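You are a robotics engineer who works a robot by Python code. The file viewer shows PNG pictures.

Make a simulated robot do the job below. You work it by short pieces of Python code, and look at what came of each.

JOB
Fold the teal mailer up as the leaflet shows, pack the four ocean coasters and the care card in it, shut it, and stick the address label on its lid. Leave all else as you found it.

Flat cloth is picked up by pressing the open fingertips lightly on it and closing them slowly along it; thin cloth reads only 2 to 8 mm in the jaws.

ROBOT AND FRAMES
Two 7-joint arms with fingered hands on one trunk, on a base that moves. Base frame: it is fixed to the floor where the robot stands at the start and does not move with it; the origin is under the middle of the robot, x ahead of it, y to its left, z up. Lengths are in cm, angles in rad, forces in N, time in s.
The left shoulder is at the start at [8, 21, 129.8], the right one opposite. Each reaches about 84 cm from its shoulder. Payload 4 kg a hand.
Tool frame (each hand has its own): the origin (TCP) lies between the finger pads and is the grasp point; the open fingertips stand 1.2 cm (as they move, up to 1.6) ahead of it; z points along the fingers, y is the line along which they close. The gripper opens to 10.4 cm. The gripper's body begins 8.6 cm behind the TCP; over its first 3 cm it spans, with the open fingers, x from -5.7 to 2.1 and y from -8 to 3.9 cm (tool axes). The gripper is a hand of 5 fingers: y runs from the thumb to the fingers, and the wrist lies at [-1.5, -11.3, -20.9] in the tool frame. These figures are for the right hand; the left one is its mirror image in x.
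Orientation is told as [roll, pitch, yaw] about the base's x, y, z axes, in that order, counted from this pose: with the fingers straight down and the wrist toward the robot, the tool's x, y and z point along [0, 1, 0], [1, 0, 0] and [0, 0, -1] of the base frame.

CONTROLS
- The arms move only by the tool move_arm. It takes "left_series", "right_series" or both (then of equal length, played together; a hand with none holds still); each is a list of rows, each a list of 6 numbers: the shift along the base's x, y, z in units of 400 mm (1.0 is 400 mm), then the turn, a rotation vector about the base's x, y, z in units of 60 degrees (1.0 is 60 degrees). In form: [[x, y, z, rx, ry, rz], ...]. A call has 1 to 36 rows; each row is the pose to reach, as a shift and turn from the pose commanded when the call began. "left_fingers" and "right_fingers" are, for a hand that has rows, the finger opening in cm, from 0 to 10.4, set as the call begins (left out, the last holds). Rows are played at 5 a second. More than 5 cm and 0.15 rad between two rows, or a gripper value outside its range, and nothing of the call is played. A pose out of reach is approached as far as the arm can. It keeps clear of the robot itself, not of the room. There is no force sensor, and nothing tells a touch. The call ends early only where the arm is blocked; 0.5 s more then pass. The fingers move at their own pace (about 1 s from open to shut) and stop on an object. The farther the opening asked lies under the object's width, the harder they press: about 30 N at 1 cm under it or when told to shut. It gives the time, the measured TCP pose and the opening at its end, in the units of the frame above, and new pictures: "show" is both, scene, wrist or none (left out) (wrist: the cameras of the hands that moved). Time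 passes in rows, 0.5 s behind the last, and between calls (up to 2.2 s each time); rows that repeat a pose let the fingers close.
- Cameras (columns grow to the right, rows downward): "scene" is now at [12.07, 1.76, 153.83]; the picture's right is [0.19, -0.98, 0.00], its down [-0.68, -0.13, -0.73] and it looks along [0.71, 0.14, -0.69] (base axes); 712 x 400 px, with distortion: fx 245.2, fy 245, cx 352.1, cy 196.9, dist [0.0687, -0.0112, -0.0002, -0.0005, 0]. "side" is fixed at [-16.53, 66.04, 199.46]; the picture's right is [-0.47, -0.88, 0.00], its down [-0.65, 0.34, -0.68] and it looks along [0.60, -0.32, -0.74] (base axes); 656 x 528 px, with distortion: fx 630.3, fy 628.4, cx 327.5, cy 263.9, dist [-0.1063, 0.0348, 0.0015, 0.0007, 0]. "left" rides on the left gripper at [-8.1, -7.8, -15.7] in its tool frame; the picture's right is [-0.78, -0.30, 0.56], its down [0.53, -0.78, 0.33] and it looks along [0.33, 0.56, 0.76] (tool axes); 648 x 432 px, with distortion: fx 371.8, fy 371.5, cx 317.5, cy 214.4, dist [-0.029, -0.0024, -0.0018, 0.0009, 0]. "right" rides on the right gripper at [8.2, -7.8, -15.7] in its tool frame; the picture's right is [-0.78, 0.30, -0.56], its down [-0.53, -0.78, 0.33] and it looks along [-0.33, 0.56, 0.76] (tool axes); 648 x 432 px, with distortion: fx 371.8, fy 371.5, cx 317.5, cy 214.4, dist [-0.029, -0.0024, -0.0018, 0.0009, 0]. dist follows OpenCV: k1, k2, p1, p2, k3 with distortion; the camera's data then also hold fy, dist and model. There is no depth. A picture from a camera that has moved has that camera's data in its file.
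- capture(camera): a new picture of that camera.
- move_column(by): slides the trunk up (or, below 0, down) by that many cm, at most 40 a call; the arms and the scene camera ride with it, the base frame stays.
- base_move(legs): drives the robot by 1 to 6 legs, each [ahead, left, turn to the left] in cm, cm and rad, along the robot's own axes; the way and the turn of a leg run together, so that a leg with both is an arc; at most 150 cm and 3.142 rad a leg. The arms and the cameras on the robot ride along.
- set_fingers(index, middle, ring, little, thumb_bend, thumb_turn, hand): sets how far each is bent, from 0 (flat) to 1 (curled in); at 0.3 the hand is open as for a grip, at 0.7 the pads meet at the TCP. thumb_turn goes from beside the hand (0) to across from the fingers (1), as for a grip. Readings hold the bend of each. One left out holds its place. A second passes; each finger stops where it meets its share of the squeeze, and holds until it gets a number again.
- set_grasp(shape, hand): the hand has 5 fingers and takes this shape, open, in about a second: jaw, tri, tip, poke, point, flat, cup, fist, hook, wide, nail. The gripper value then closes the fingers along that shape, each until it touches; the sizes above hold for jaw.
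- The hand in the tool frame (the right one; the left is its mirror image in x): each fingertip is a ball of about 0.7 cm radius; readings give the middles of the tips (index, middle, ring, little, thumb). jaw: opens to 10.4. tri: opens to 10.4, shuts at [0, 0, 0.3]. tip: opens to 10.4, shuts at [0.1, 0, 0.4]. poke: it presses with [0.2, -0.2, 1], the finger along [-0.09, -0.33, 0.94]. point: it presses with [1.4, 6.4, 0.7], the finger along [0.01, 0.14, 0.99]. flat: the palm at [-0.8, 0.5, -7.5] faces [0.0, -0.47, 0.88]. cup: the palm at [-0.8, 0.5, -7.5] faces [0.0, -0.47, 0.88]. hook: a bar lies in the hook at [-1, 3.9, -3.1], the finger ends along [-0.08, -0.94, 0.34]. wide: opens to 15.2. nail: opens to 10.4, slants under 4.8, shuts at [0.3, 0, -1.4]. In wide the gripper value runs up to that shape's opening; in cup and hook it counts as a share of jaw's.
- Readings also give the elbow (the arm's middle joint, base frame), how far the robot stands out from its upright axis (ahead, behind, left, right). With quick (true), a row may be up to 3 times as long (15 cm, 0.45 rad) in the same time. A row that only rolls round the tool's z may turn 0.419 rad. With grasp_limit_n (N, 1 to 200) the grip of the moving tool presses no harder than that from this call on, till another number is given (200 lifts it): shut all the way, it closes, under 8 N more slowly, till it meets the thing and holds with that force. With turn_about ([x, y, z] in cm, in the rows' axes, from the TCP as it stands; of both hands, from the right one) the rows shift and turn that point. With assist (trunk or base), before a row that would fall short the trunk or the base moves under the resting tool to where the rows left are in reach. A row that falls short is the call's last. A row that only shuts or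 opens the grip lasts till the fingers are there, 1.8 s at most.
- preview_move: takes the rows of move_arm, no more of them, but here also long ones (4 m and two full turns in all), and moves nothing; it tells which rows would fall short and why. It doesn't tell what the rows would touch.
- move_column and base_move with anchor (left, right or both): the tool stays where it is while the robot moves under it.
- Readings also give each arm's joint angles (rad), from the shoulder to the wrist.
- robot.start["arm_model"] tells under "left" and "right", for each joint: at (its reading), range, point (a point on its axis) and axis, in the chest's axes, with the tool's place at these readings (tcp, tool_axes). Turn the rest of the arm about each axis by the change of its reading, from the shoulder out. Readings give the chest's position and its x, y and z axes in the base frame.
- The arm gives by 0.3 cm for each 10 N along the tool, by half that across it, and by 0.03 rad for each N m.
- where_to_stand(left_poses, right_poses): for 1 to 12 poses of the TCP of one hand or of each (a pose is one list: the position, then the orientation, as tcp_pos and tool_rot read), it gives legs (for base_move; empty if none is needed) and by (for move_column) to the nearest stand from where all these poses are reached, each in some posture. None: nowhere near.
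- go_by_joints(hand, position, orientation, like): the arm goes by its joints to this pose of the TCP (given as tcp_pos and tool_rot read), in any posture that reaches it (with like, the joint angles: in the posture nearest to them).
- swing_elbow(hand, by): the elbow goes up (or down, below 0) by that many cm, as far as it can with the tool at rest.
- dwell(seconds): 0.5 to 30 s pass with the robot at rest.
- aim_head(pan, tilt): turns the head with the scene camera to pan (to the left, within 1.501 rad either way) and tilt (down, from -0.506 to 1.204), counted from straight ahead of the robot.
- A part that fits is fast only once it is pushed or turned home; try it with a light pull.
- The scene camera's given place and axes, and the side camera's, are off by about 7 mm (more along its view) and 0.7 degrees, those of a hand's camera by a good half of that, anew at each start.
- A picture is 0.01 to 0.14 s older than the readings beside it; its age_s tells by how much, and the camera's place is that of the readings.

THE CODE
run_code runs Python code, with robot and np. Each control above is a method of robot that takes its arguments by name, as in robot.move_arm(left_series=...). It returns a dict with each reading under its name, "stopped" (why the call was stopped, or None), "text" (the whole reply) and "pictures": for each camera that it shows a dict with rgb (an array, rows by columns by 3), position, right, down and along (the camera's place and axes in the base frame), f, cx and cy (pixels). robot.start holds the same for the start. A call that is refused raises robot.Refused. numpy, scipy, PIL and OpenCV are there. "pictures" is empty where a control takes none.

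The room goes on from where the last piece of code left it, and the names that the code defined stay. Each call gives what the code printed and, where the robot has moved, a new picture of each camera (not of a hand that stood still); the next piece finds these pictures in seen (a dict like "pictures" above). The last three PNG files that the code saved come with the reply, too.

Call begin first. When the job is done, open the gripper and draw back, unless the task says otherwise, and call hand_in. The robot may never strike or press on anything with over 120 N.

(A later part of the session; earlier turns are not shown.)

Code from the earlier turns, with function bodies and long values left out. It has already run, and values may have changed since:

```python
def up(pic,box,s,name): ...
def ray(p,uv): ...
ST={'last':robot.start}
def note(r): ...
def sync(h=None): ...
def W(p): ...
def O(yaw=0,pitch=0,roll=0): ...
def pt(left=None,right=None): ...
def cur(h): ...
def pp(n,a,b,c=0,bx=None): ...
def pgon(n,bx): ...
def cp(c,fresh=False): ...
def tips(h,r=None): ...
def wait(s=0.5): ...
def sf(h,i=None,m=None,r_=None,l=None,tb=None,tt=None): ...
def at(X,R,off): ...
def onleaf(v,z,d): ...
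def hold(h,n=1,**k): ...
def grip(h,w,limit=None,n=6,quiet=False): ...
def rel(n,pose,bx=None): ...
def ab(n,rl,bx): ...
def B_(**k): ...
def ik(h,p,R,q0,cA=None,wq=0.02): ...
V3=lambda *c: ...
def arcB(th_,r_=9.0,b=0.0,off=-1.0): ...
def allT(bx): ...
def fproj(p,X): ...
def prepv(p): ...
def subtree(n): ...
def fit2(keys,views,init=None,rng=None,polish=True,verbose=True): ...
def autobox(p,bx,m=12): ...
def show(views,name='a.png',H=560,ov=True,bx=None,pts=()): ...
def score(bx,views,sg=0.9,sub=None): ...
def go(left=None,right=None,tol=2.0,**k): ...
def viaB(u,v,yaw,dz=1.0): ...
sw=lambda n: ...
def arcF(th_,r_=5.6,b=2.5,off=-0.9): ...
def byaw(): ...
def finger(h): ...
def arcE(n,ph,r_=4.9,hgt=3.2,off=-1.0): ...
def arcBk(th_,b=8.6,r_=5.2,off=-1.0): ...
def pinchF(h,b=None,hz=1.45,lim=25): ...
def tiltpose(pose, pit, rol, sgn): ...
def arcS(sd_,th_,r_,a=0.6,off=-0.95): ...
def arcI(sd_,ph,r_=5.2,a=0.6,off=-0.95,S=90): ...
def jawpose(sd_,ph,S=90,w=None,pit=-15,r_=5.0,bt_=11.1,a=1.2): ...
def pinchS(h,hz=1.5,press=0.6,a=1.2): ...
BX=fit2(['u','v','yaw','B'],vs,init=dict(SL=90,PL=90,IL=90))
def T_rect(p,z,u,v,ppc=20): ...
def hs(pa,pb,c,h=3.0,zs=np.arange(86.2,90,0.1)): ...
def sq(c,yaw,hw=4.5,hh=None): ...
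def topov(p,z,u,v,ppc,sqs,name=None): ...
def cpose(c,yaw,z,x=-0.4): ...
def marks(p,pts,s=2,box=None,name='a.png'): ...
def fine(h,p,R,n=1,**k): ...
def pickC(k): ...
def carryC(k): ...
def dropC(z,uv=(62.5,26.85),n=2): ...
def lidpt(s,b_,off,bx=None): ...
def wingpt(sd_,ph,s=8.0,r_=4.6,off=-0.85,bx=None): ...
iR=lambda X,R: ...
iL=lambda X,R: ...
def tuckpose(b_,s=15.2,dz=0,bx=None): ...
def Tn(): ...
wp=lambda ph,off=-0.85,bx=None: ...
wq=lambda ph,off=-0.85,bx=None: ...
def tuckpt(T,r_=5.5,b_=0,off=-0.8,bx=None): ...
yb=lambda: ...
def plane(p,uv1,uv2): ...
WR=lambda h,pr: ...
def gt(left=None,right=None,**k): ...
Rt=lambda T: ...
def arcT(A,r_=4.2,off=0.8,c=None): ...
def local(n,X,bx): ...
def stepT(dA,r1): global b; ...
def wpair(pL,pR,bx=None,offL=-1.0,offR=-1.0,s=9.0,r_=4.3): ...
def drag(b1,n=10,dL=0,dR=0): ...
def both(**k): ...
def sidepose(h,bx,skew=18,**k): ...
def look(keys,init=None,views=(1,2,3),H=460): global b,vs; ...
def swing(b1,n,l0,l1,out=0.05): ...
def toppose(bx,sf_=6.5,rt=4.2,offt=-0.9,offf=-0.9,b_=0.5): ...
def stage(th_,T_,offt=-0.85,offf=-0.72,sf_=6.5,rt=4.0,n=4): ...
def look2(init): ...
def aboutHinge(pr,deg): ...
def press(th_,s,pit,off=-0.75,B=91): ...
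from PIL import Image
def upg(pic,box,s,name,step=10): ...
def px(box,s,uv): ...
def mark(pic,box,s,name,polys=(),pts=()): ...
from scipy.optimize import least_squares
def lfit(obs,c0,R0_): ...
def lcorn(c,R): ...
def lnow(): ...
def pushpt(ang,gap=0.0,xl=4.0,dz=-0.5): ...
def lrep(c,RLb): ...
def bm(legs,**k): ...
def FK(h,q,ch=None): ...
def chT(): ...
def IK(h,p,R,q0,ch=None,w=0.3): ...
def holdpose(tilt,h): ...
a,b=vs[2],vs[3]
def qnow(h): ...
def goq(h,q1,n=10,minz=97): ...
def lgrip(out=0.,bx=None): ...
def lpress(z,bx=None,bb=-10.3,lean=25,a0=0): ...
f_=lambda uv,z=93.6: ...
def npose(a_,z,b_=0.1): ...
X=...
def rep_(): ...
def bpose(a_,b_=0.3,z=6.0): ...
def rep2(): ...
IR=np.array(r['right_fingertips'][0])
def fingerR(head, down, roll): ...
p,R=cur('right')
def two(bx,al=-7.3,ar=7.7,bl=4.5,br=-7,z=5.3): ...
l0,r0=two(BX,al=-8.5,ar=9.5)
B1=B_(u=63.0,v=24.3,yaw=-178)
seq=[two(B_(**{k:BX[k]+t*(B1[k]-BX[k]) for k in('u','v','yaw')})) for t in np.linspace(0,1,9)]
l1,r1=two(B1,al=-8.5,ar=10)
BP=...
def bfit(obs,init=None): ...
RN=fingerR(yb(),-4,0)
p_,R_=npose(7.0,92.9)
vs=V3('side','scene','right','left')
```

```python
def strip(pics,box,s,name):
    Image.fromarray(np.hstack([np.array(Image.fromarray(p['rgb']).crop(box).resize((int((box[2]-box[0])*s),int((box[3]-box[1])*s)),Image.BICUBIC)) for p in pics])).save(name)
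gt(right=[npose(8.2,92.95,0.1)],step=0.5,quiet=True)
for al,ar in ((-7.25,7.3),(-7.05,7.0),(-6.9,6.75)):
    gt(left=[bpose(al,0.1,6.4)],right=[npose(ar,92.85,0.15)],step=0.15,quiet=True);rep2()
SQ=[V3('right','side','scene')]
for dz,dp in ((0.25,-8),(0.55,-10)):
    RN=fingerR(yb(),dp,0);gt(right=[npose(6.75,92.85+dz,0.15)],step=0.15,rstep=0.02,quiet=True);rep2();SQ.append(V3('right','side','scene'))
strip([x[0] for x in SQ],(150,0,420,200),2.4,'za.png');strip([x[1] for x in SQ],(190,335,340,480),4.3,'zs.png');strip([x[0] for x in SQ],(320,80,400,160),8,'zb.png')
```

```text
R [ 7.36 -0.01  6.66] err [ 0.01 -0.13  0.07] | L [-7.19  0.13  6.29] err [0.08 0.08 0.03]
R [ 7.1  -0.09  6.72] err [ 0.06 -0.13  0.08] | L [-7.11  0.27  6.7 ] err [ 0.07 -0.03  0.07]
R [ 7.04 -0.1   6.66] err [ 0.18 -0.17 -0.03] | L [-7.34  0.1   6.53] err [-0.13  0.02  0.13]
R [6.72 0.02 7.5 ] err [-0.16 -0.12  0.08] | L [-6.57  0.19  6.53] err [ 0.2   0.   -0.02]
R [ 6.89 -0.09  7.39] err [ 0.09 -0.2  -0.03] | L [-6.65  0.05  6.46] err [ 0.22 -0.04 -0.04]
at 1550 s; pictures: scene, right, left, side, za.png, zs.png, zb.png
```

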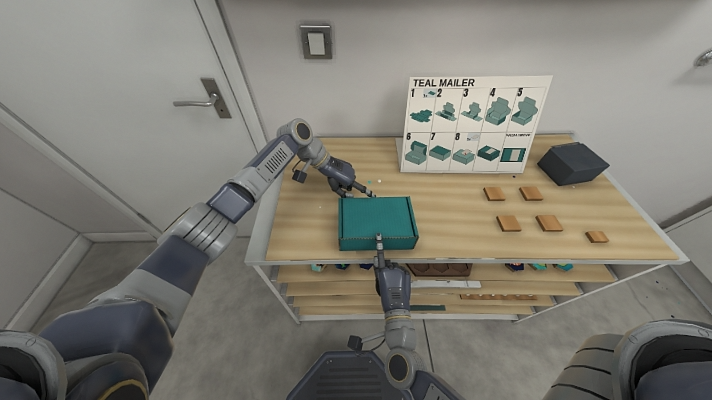

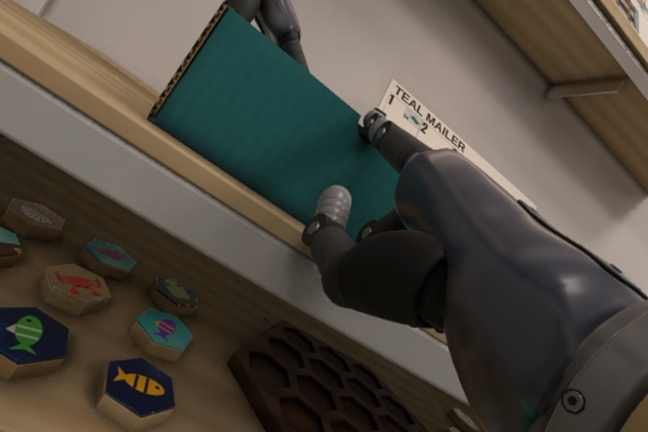

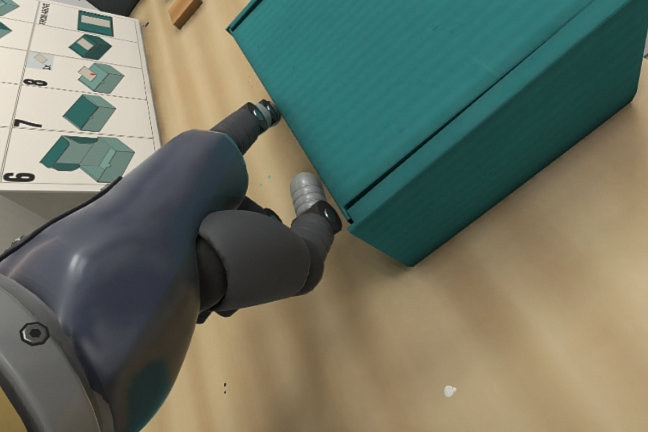

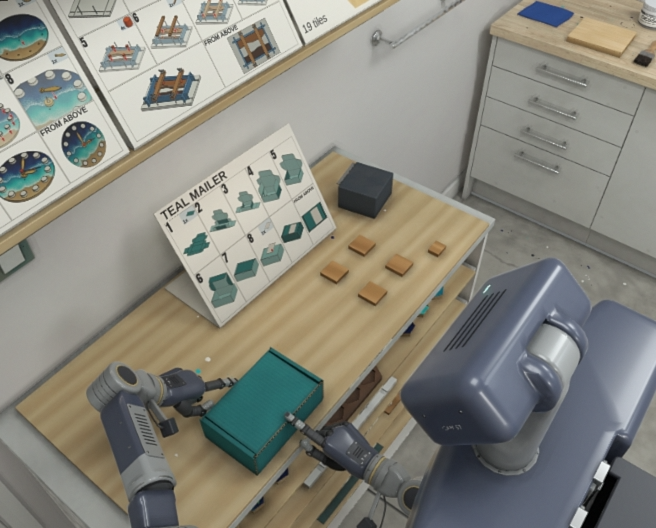

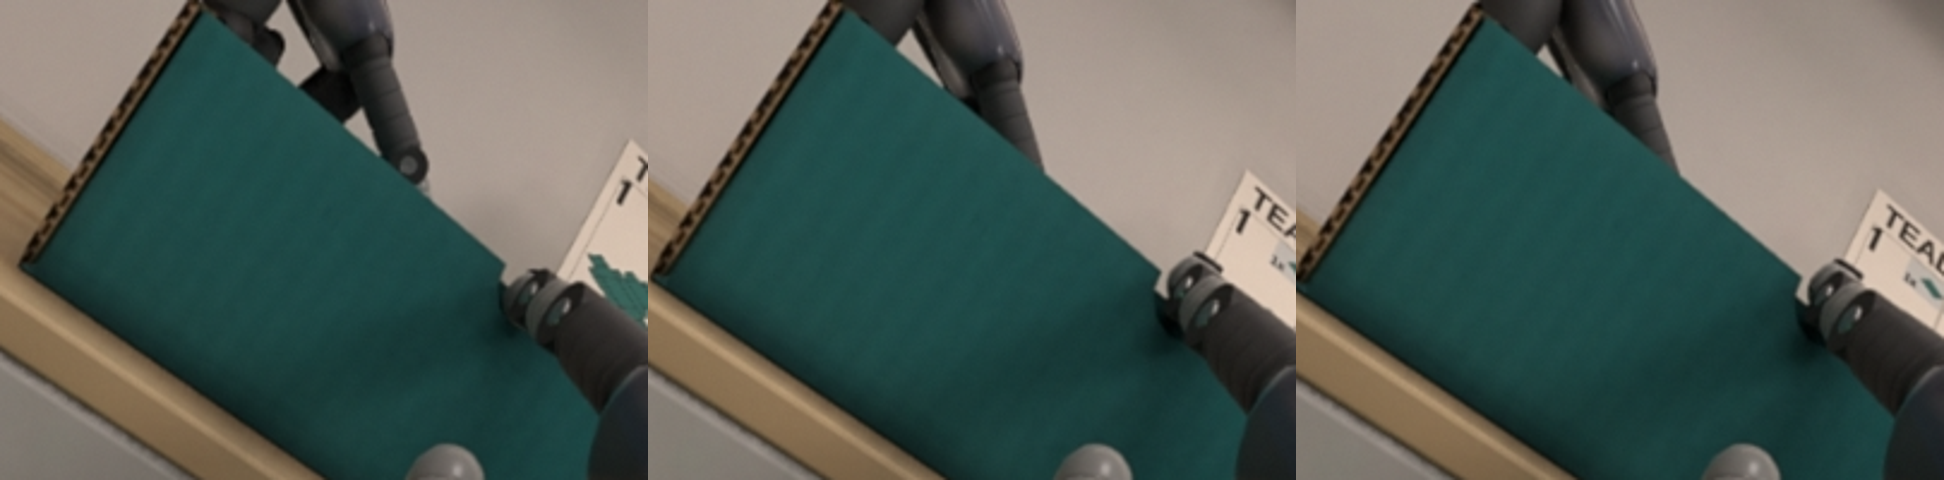

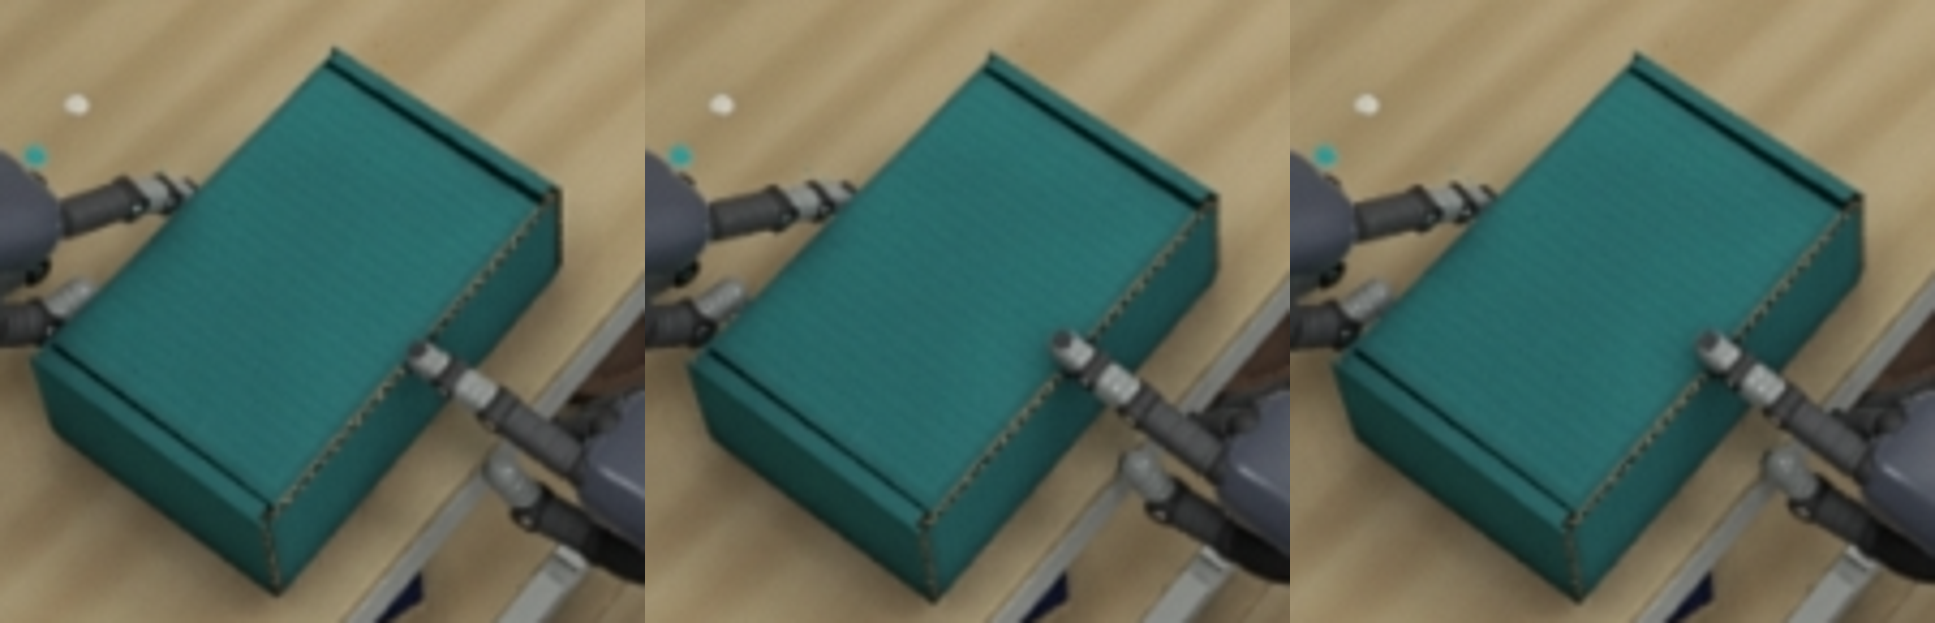

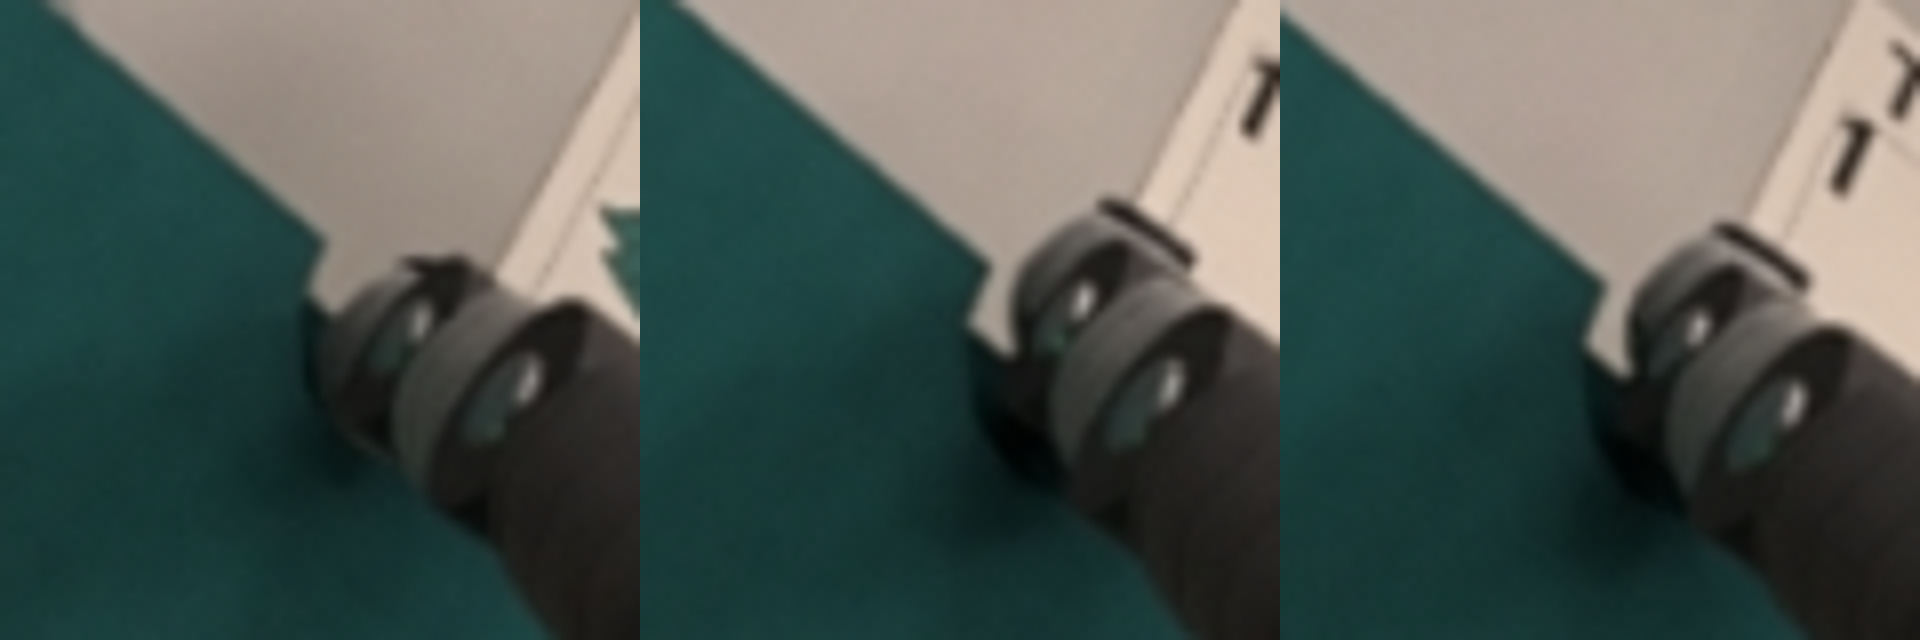

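```python
p,R=cur('right');pl,Rl_=cur('left')
gt(right=[(p+[-3,0,2],R),(p+[-5,0,10],R)],left=[(pl+[1.5,0,1],Rl_),(pl+[1.5,5,10],Rl_)],step=1.5)
gt(right=[([52,2,108],O(10,-35))],left=[([60,56,108],O(-50,-15))],step=3)
r=bm([[-45,0,0]])
r=robot.aim_head(pan=0,tilt=1.15);note(r);Q1=r['pictures']['scene'];up(Q1,(0,0,712,400),2,'q1.png')
r=robot.move_column(by=-35);note(r);sync()
r=robot.aim_head(pan=0,tilt=0.45);note(r);Q2=r['pictures']['scene'];up(Q2,(120,60,600,400),3,'q2.png')
Q3=cp('side',True);up(Q3,(0,0,656,528),2,'q3.png')
```

```text
left tcpT [ 73.31  37.5  100.43] err [-0.12 -0.18  0.04] rerr° [ 0.   0.  -0.3] w 5.12 q [ 0.23  1.21 -0.85  0.79  1.42 -1.59 -1.27] elbT [ 49.  60. 114.]
  right tcpT [46.87 21.78 94.41] err [0.04 0.08 0.01] rerr° [0.1 0.3 0.1] w 5.08 q [-0.56 -0.77 -0.29  2.01  1.12  0.83 -1.19] elbT [  3.  -1. 106.]
  left tcpT [ 59.85  55.89 108.03] err [-0.15 -0.11  0.03] rerr° [0.3 0.1 0.1] w 5.12 q [ 1.09  0.75 -0.69  1.86  1.32 -1.66 -0.59] elbT [ 30.  70. 103.]
  right tcpT [ 52.02   2.21 108.02] err [0.02 0.21 0.02] rerr° [-0.  -0.2 -0.1] w 5.09 q [-0.01 -0.1   0.94  2.4   1.08 -1.43 -0.67] elbT [18. 12. 97.]
None [-31.4  31.6   0. ] -0.3 [  6.9   2.8 107.9] [ 14.6  56.5 107.8]
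at 1566 s; pictures: scene, right, left, side, q1.png, q2.png, q3.png
```

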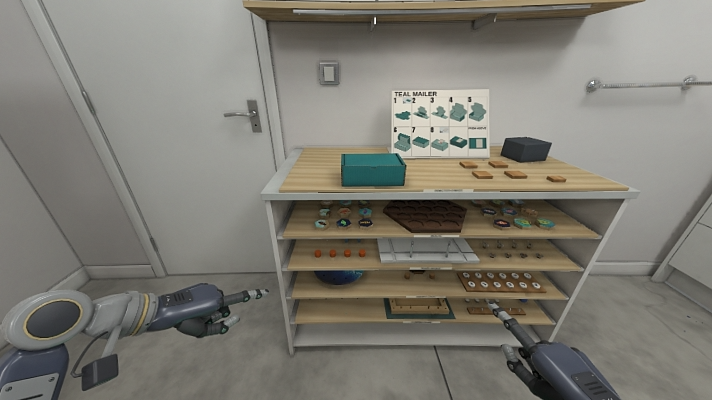

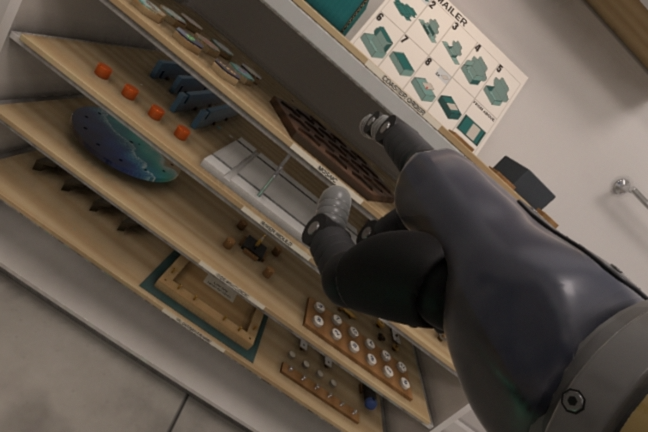

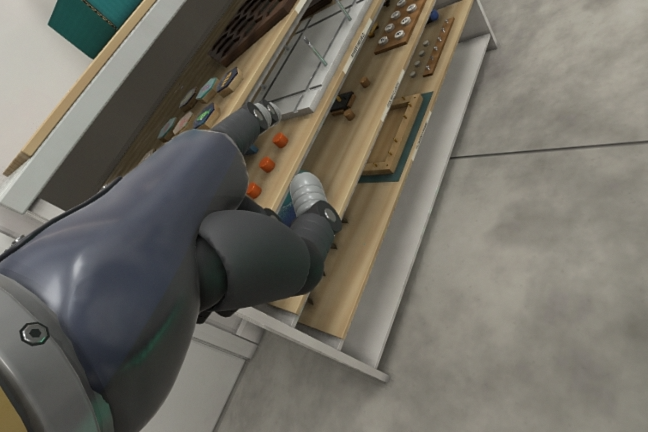

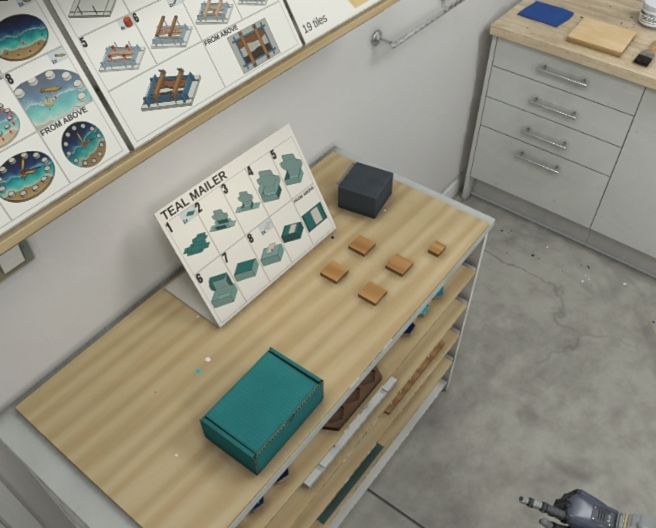

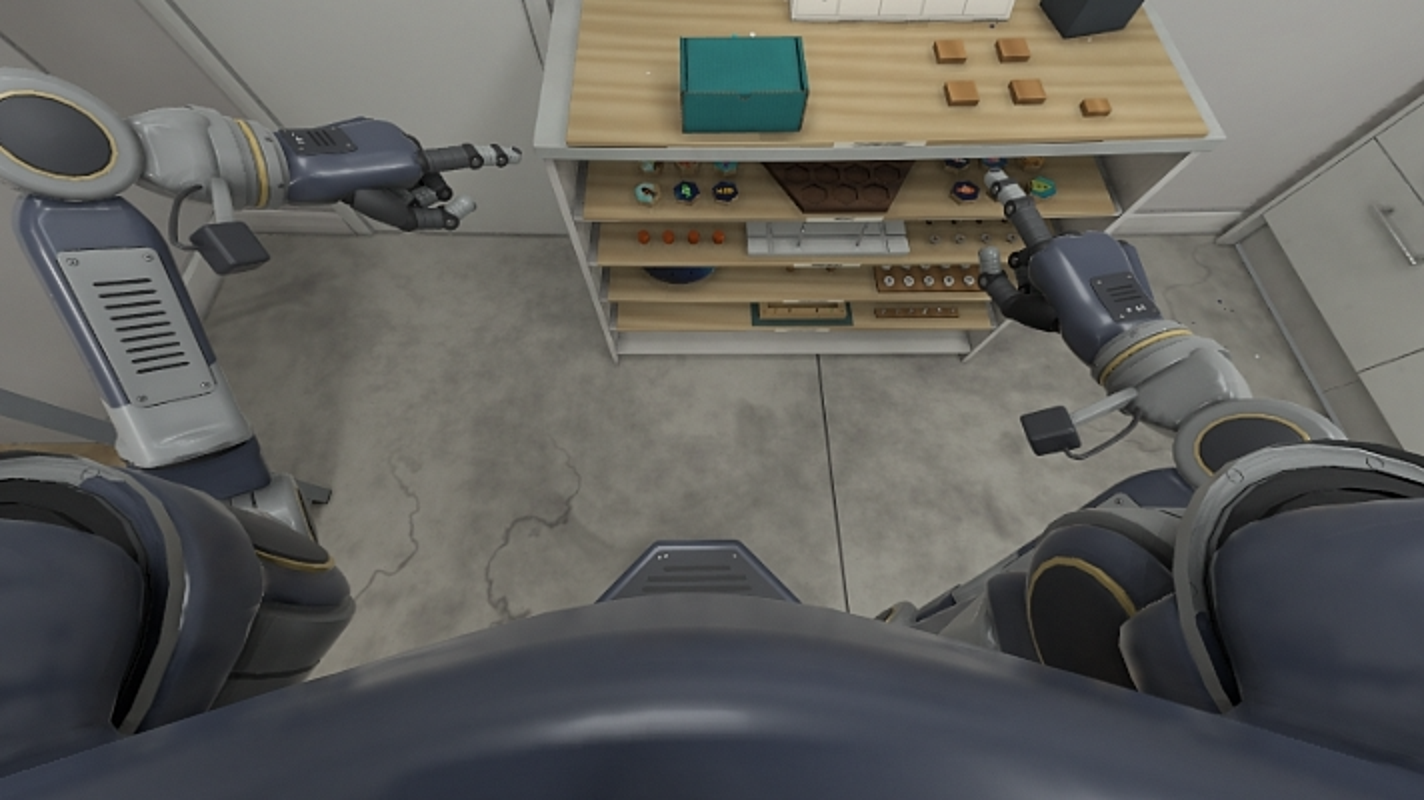

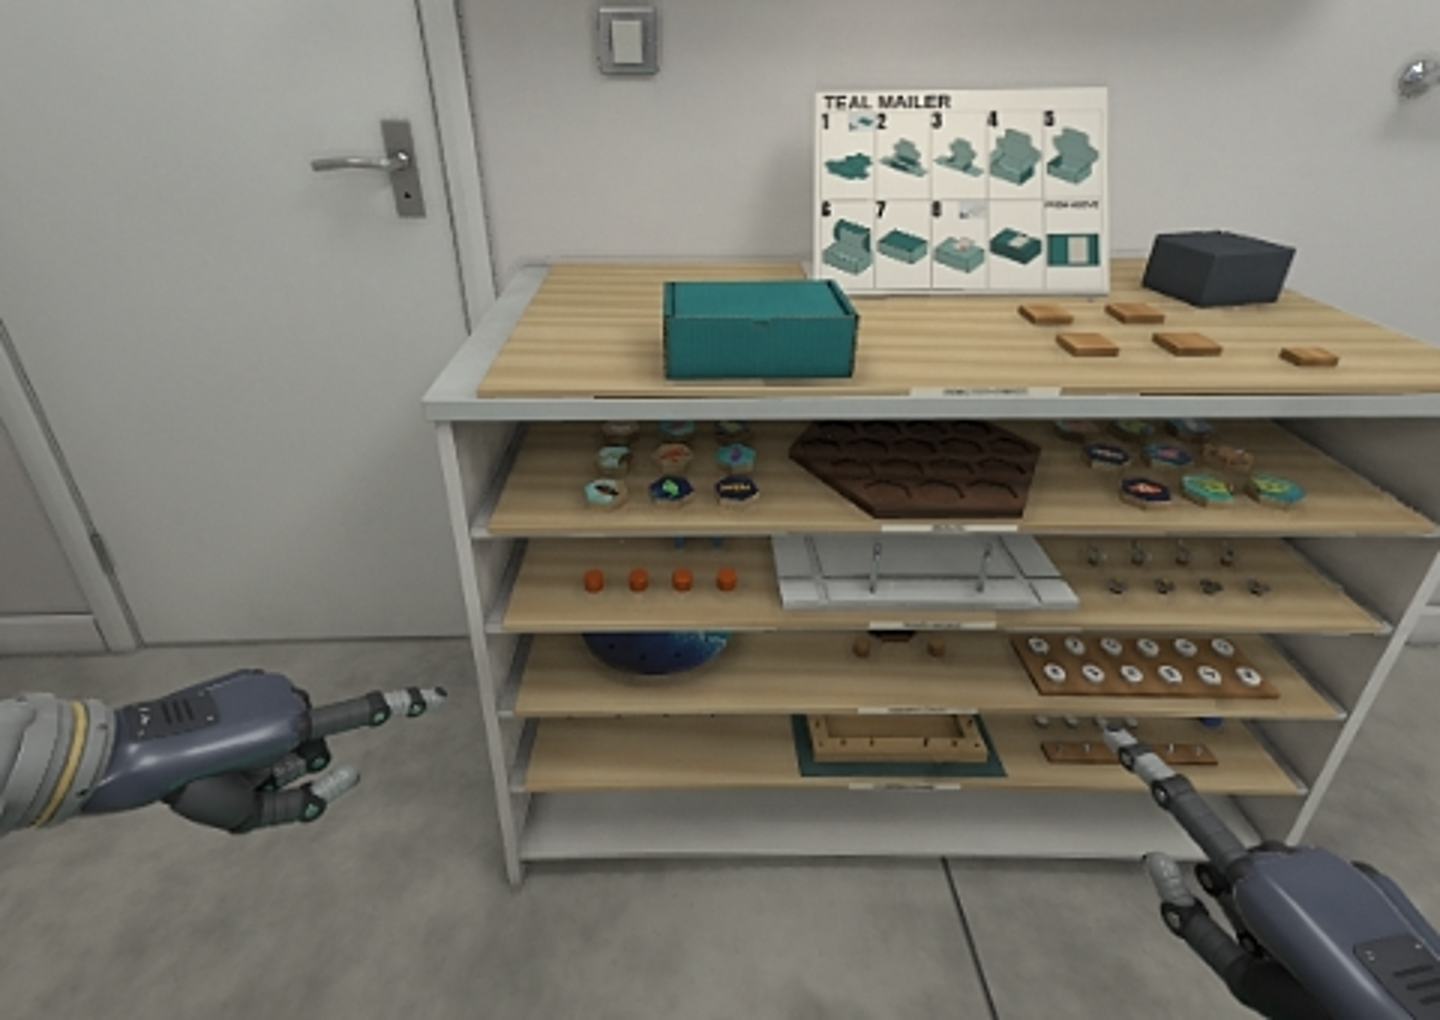

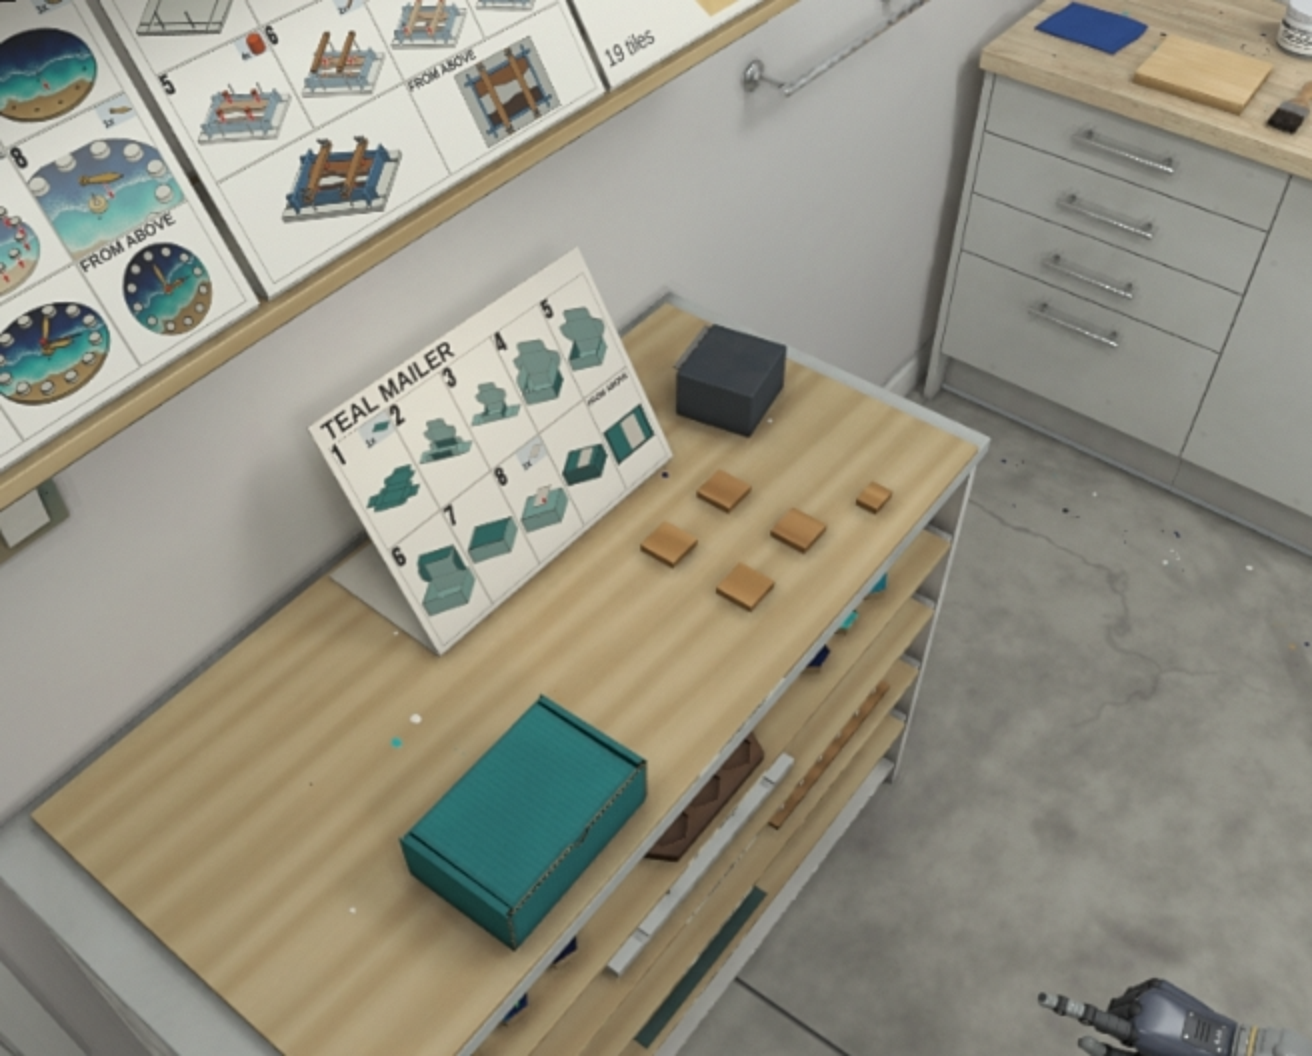

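```python
r=robot.move_column(by=35);note(r);sync()
r=robot.aim_head(pan=0,tilt=0.95);note(r)
r=bm([[45.5,-3,0]])
RN=fingerR(5,48,0)
X=np.array([52,22,99.]);pt(right=[at(X,RN,IR)]);gt(right=[at(X,RN,IR)],step=3)
Rb=O(-98+yb(),0)
gt(left=[bpose(-10,-9,13),bpose(-9.5,-1,7.5)],step=2.5)
vs=V3('side','scene','right','left');print(qnow('right'),qnow('left'))
mark(vs[2],(0,0,648,432),2,'za.png',[],[pp('base',*v) for v in BP.values()]);mark(vs[3],(0,0,648,432),2,'zb.png',[],[pp('base',*v) for v in BP.values()])
```

```text
None [13.4 29.   0. ] 0.2 [ 51.6  -0.1 108. ] [ 59.   53.7 108. ]
right hand would fall short: row 1 (row 1: the arm would meet the robot's body; short by 20.0 cm and 0.611 rad; another posture of the arm reaches the last pose; with assist the robot looks for a place from which the rows are in reach)
right fingertips at the last pose, as now bent (base frame): [[37.4, 42.1, 99.2], [30.1, 35.2, 103.6], [30.6, 33.8, 104.2], [31.3, 32.8, 104.6], [31.6, 39.4, 100.1]]
  right tcpT [ 49.94   3.37 106.29] err [  7.63 -16.64   8.55] rerr° [  4.7 -33.8   4.4] w 5.09 q [-0.07 -0.21  0.8   2.52  0.87 -1.41 -0.49] elbT [13.  9. 97.]
  right tcpT [ 49.94   3.37 106.29] err [  7.63 -16.64   8.55] rerr° [  4.7 -33.8   4.4] w 5.09 q [-0.07 -0.21  0.8   2.52  0.87 -1.41 -0.49] elbT [13.  9. 97.]
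Traceback (most recent call last):
  File "code235", line 5, in <module>
    X=np.array([52,22,99.]);pt(right=[at(X,RN,IR)]);gt(right=[at(X,RN,IR)],step=3)
                                                    ~~^^^^^^^^^^^^^^^^^^^^^^^^^^^^
  File "code140", line 9, in gt
    return _gt0(left=left,right=right,**k)
  File "code11", line 9, in gt
    def gt(left=None,right=None,**k): return go(left=TW(left),right=TW(right),**k)
                                             ~~^^^^^^^^^^^^^^^^^^^^^^^^^^^^^^^^^^^
  File "code50", line 9, in go
    rep(r,[h]);sync(h);raise RuntimeError('fell short '+h)
                       ^^^^^^^^^^^^^^^^^^^^^^^^^^^^^^^^^^^
RuntimeError: fell short right
at 1577 s; pictures: scene, right, left, side
```

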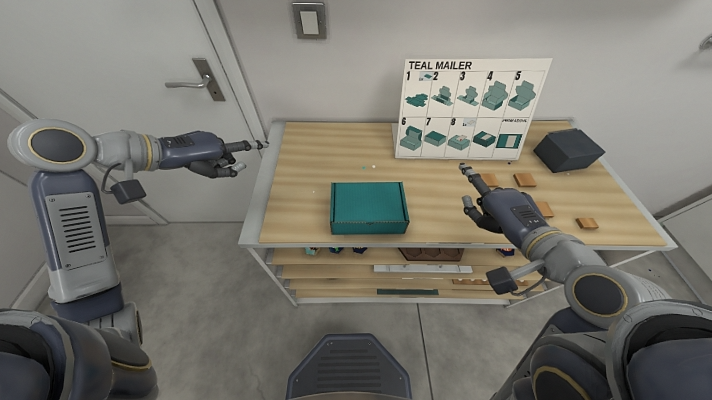

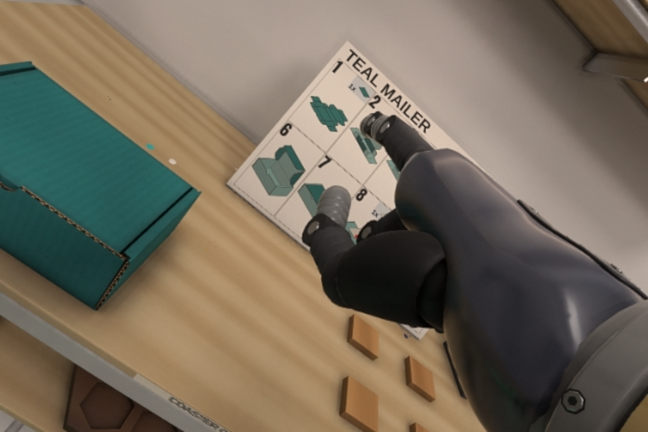

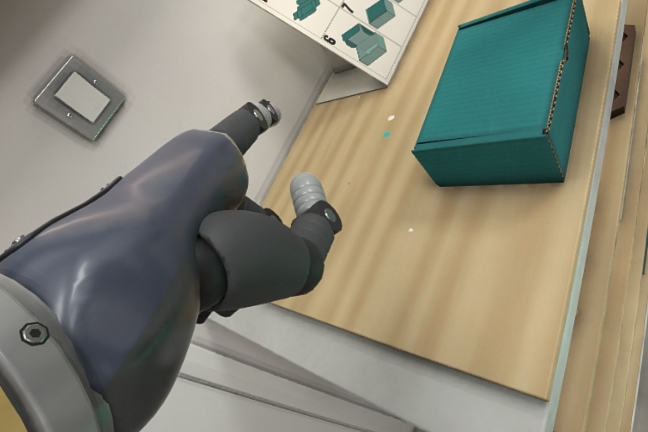

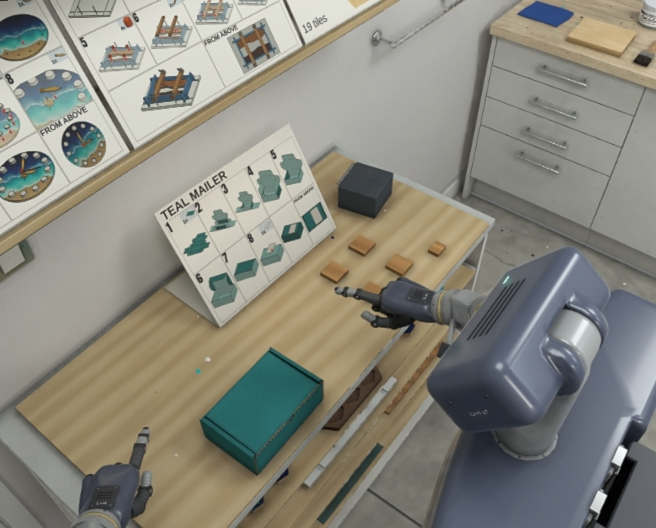

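```python
sf('right',0.3);r=sf('right',0.3);IR=np.array(r['right_fingertips'][0]);print(IR,r['right_bend'])
RN=O(8,-27)
way=[([54,2,100],O(25,-30)),([52,12,97],O(20,-28)),at(np.array([52,22,96.]),RN,IR)]
pt(right=way);gt(right=way,step=2.5)
gt(left=[bpose(-10,-9,13),bpose(-9.5,-1,7.5)],step=2.5)
vs=V3('side','scene','right','left');print(qnow('right'),qnow('left'))
mark(vs[2],(0,0,648,432),2,'za.png',[],[pp('base',*v) for v in BP.values()]);mark(vs[3],(0,0,648,432),2,'zb.png',[],[pp('base',*v) for v in BP.values()])
```

```text
[ 0.79  8.11 -0.99] [0.15, 1.0, 1.0, 1.0, 0.99, 0.87]
every row is in reach
right fingertips at the last pose, as now bent (base frame): [[37.3, 42.2, 95.9], [29.9, 35.2, 96.2], [30.4, 33.7, 96.5], [30.9, 32.6, 96.8], [32.4, 40.2, 95.1]]
  right tcpT [45.33 20.16 91.38] err [-0.07 -0.12 -0.06] rerr° [-0.3 -0.2  0.1] w 2.63 q [ 0.32 -0.98 -0.46  2.22 -0.01 -0.2  -0.41] elbT [ -3.  15. 111.]
  left tcpT [74.23 33.85 91.6 ] err [-0.27  0.01  0.11] rerr° [0.  0.1 0. ] w 5.12 q [ 0.09  1.18 -0.86  0.47  1.42 -1.43 -1.51] elbT [ 48.  54. 113.]
[ 0.32 -0.98 -0.46  2.22 -0.01 -0.2  -0.41] [ 0.09  1.18 -0.86  0.47  1.42 -1.43 -1.51]
at 1587 s; pictures: scene, right, left, side, za.png, zb.png
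```

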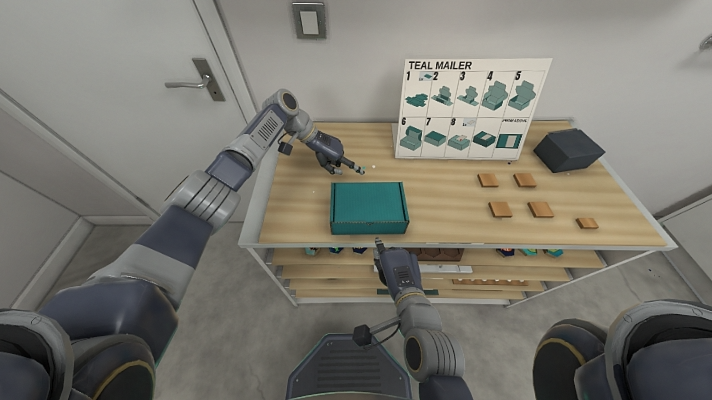

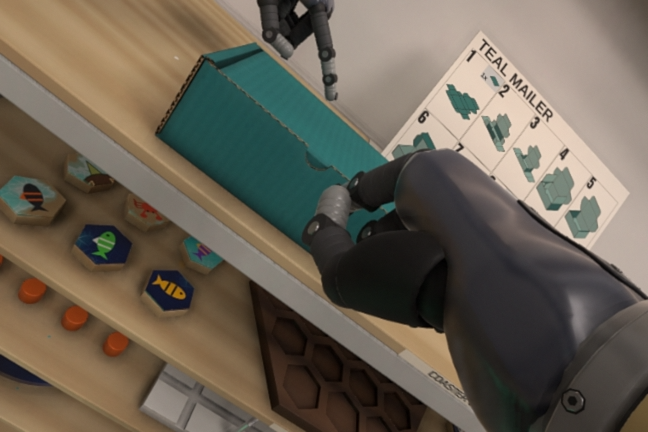

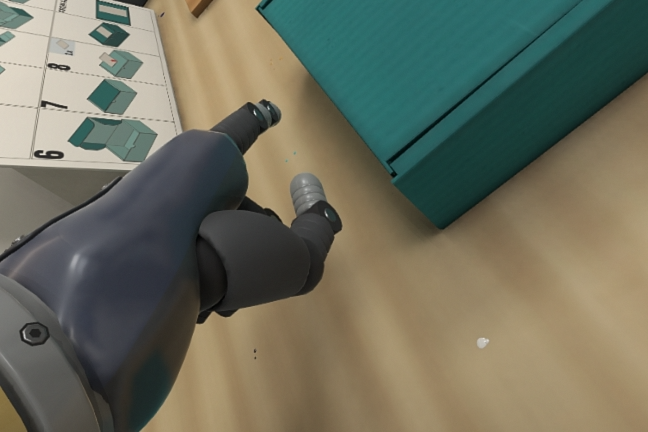

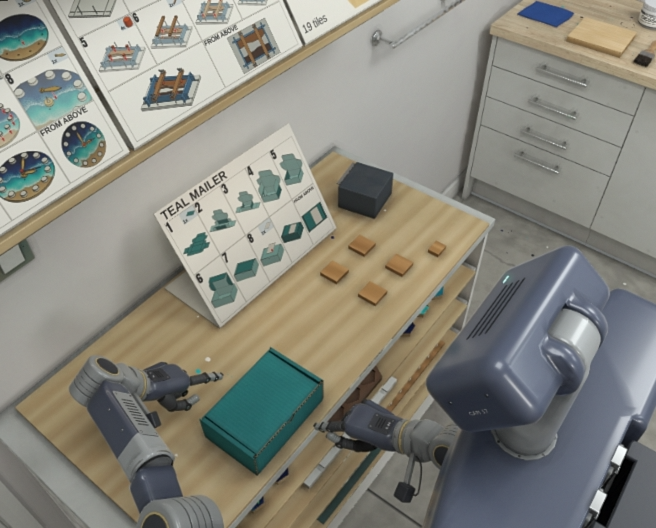

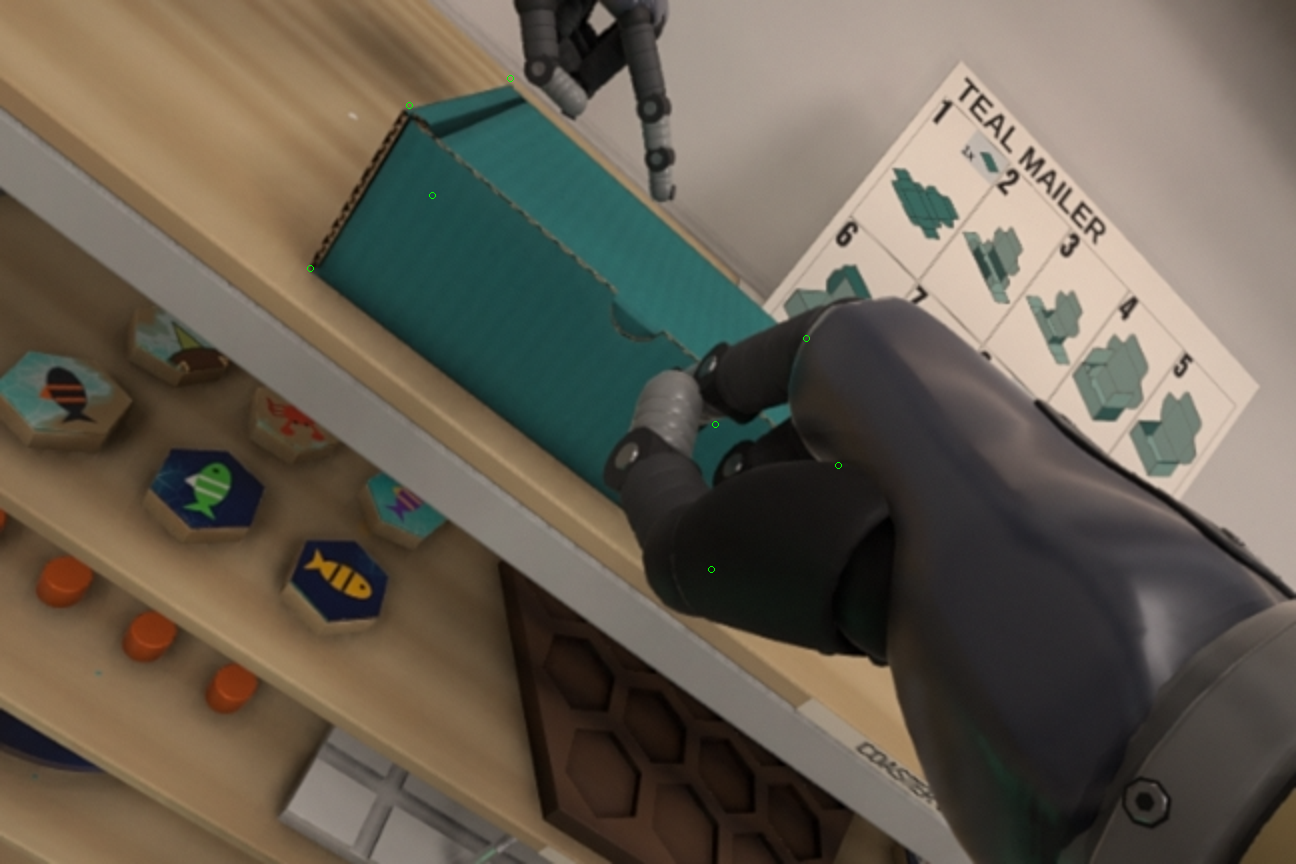

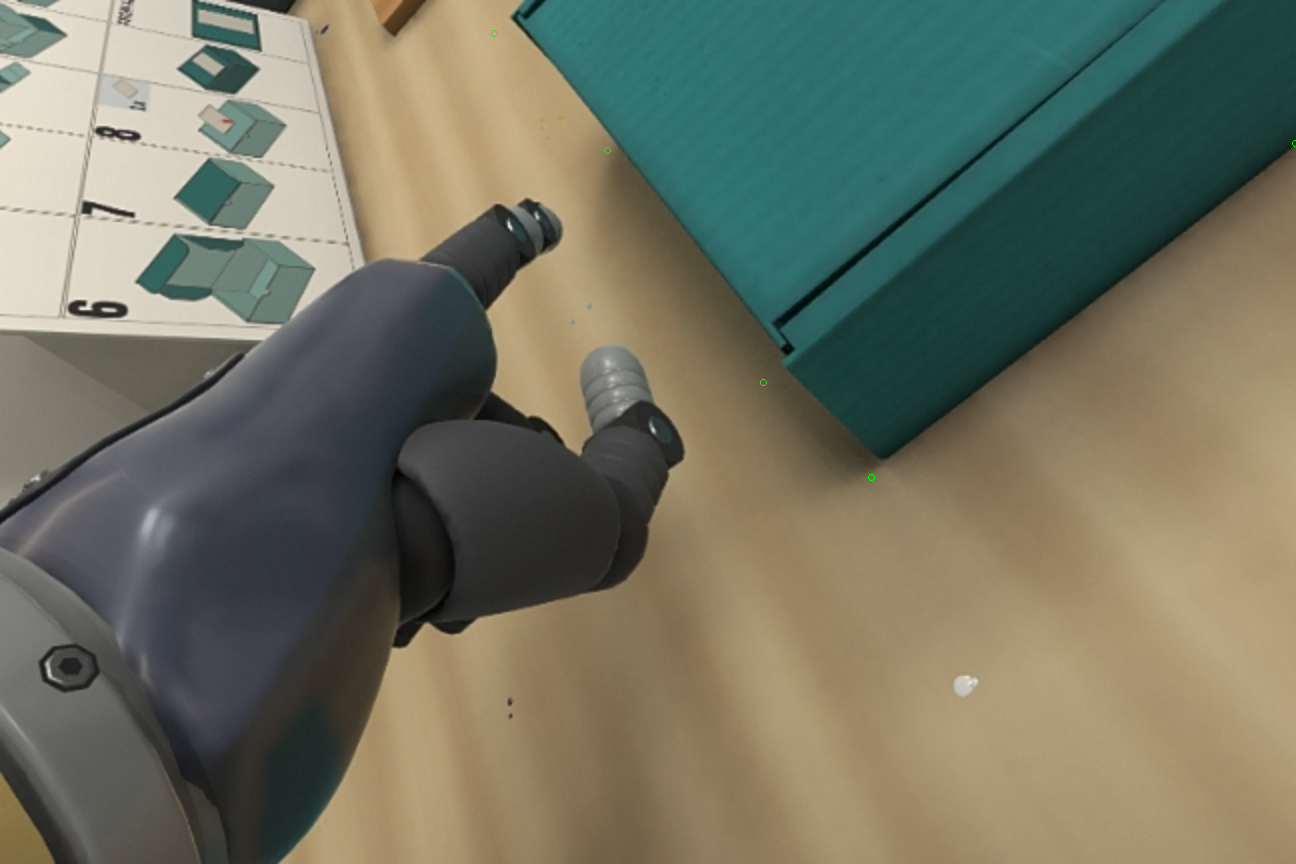

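```python
BX.update(bfit([(vs[3],'RLt',px((0,0),2,(782,362))),(vs[3],'RRt',px((0,0),2,(512,17))),(vs[3],'RLb',px((0,0),2,(884,459))),(vs[2],'FLb',px((0,0),2,(310,267))),(vs[2],'FLt',px((0,0),2,(407,108))),(vs[2],'RLt',px((0,0),2,(512,85)))],dict(u=62)))
hold('right',1,grasp_limit_n=200,quiet=True)
sf('right',0.3,tb=0.55,tt=1.0);r=wait(1.5);IR=np.array(r['right_fingertips'][0]);print(r['right_fingertips'],r['right_bend'])
RN=O(yb(),-24)
gt(left=[bpose(-8.4,0.2,6.5)],step=1.5);fine('left',*bpose(-7.5,0.1,6.4),step=0.4)
gt(right=[npose(10.5,93.4)],step=1);fine('right',*npose(8.4,92.9,0.0),step=0.5)
vs=V3('side','scene','right','left');rep2()
mark(vs[2],(240,120,400,250),7,'za.png',[],[tips('right')[0],pp('F',12.7,0,0)]);mark(vs[0],(255,385,345,460),11,'zs.png',[],[tips('right')[0]]);mark(vs[1],(330,195,410,255),12,'zc.png',[],[tips('right')[0]])
```

```text
box [  62.     23.09 -179.56] res [0.11 0.2  0.09 0.31 0.1  0.11]
[[0.56, 5.64, 0.29], [-0.99, -0.75, -5.75], [-2.57, -1.02, -6.29], [-3.73, -1.04, -6.7], [-0.03, -2.72, 0.3]] [0.31, 1.0, 1.0, 1.0, 0.47, 1.0]
  left tcpT [72.4  32.29 90.46] err [-0.35 -0.06 -0.03] rerr° [0.  0.1 0. ] w 5.12 q [ 0.12  1.11 -0.87  0.6   1.39 -1.41 -1.43] elbT [ 47.  54. 112.]
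fine left [71.89 32.51 90.27] want [71.85 32.44 90.39]
  right tcpT [46.05 22.26 91.39] err [-0.19 -0.04  0.02] rerr° [0.2 0.1 0.2] w 6.99 q [ 0.18 -0.81 -0.68  2.17 -1.11 -0.55  0.74] elbT [ -1.  11. 107.]
fine right [48.42 22.54 90.72] want [48.34 22.42 90.87]
R [ 8.32 -0.12  6.4 ] err [ 0.16 -0.01 -0.11] | L [-7.66  0.08  6.45] err [ 0.14 -0.    0.  ]
at 1596 s; pictures: scene, right, left, side, za.png, zs.png, zc.png
```

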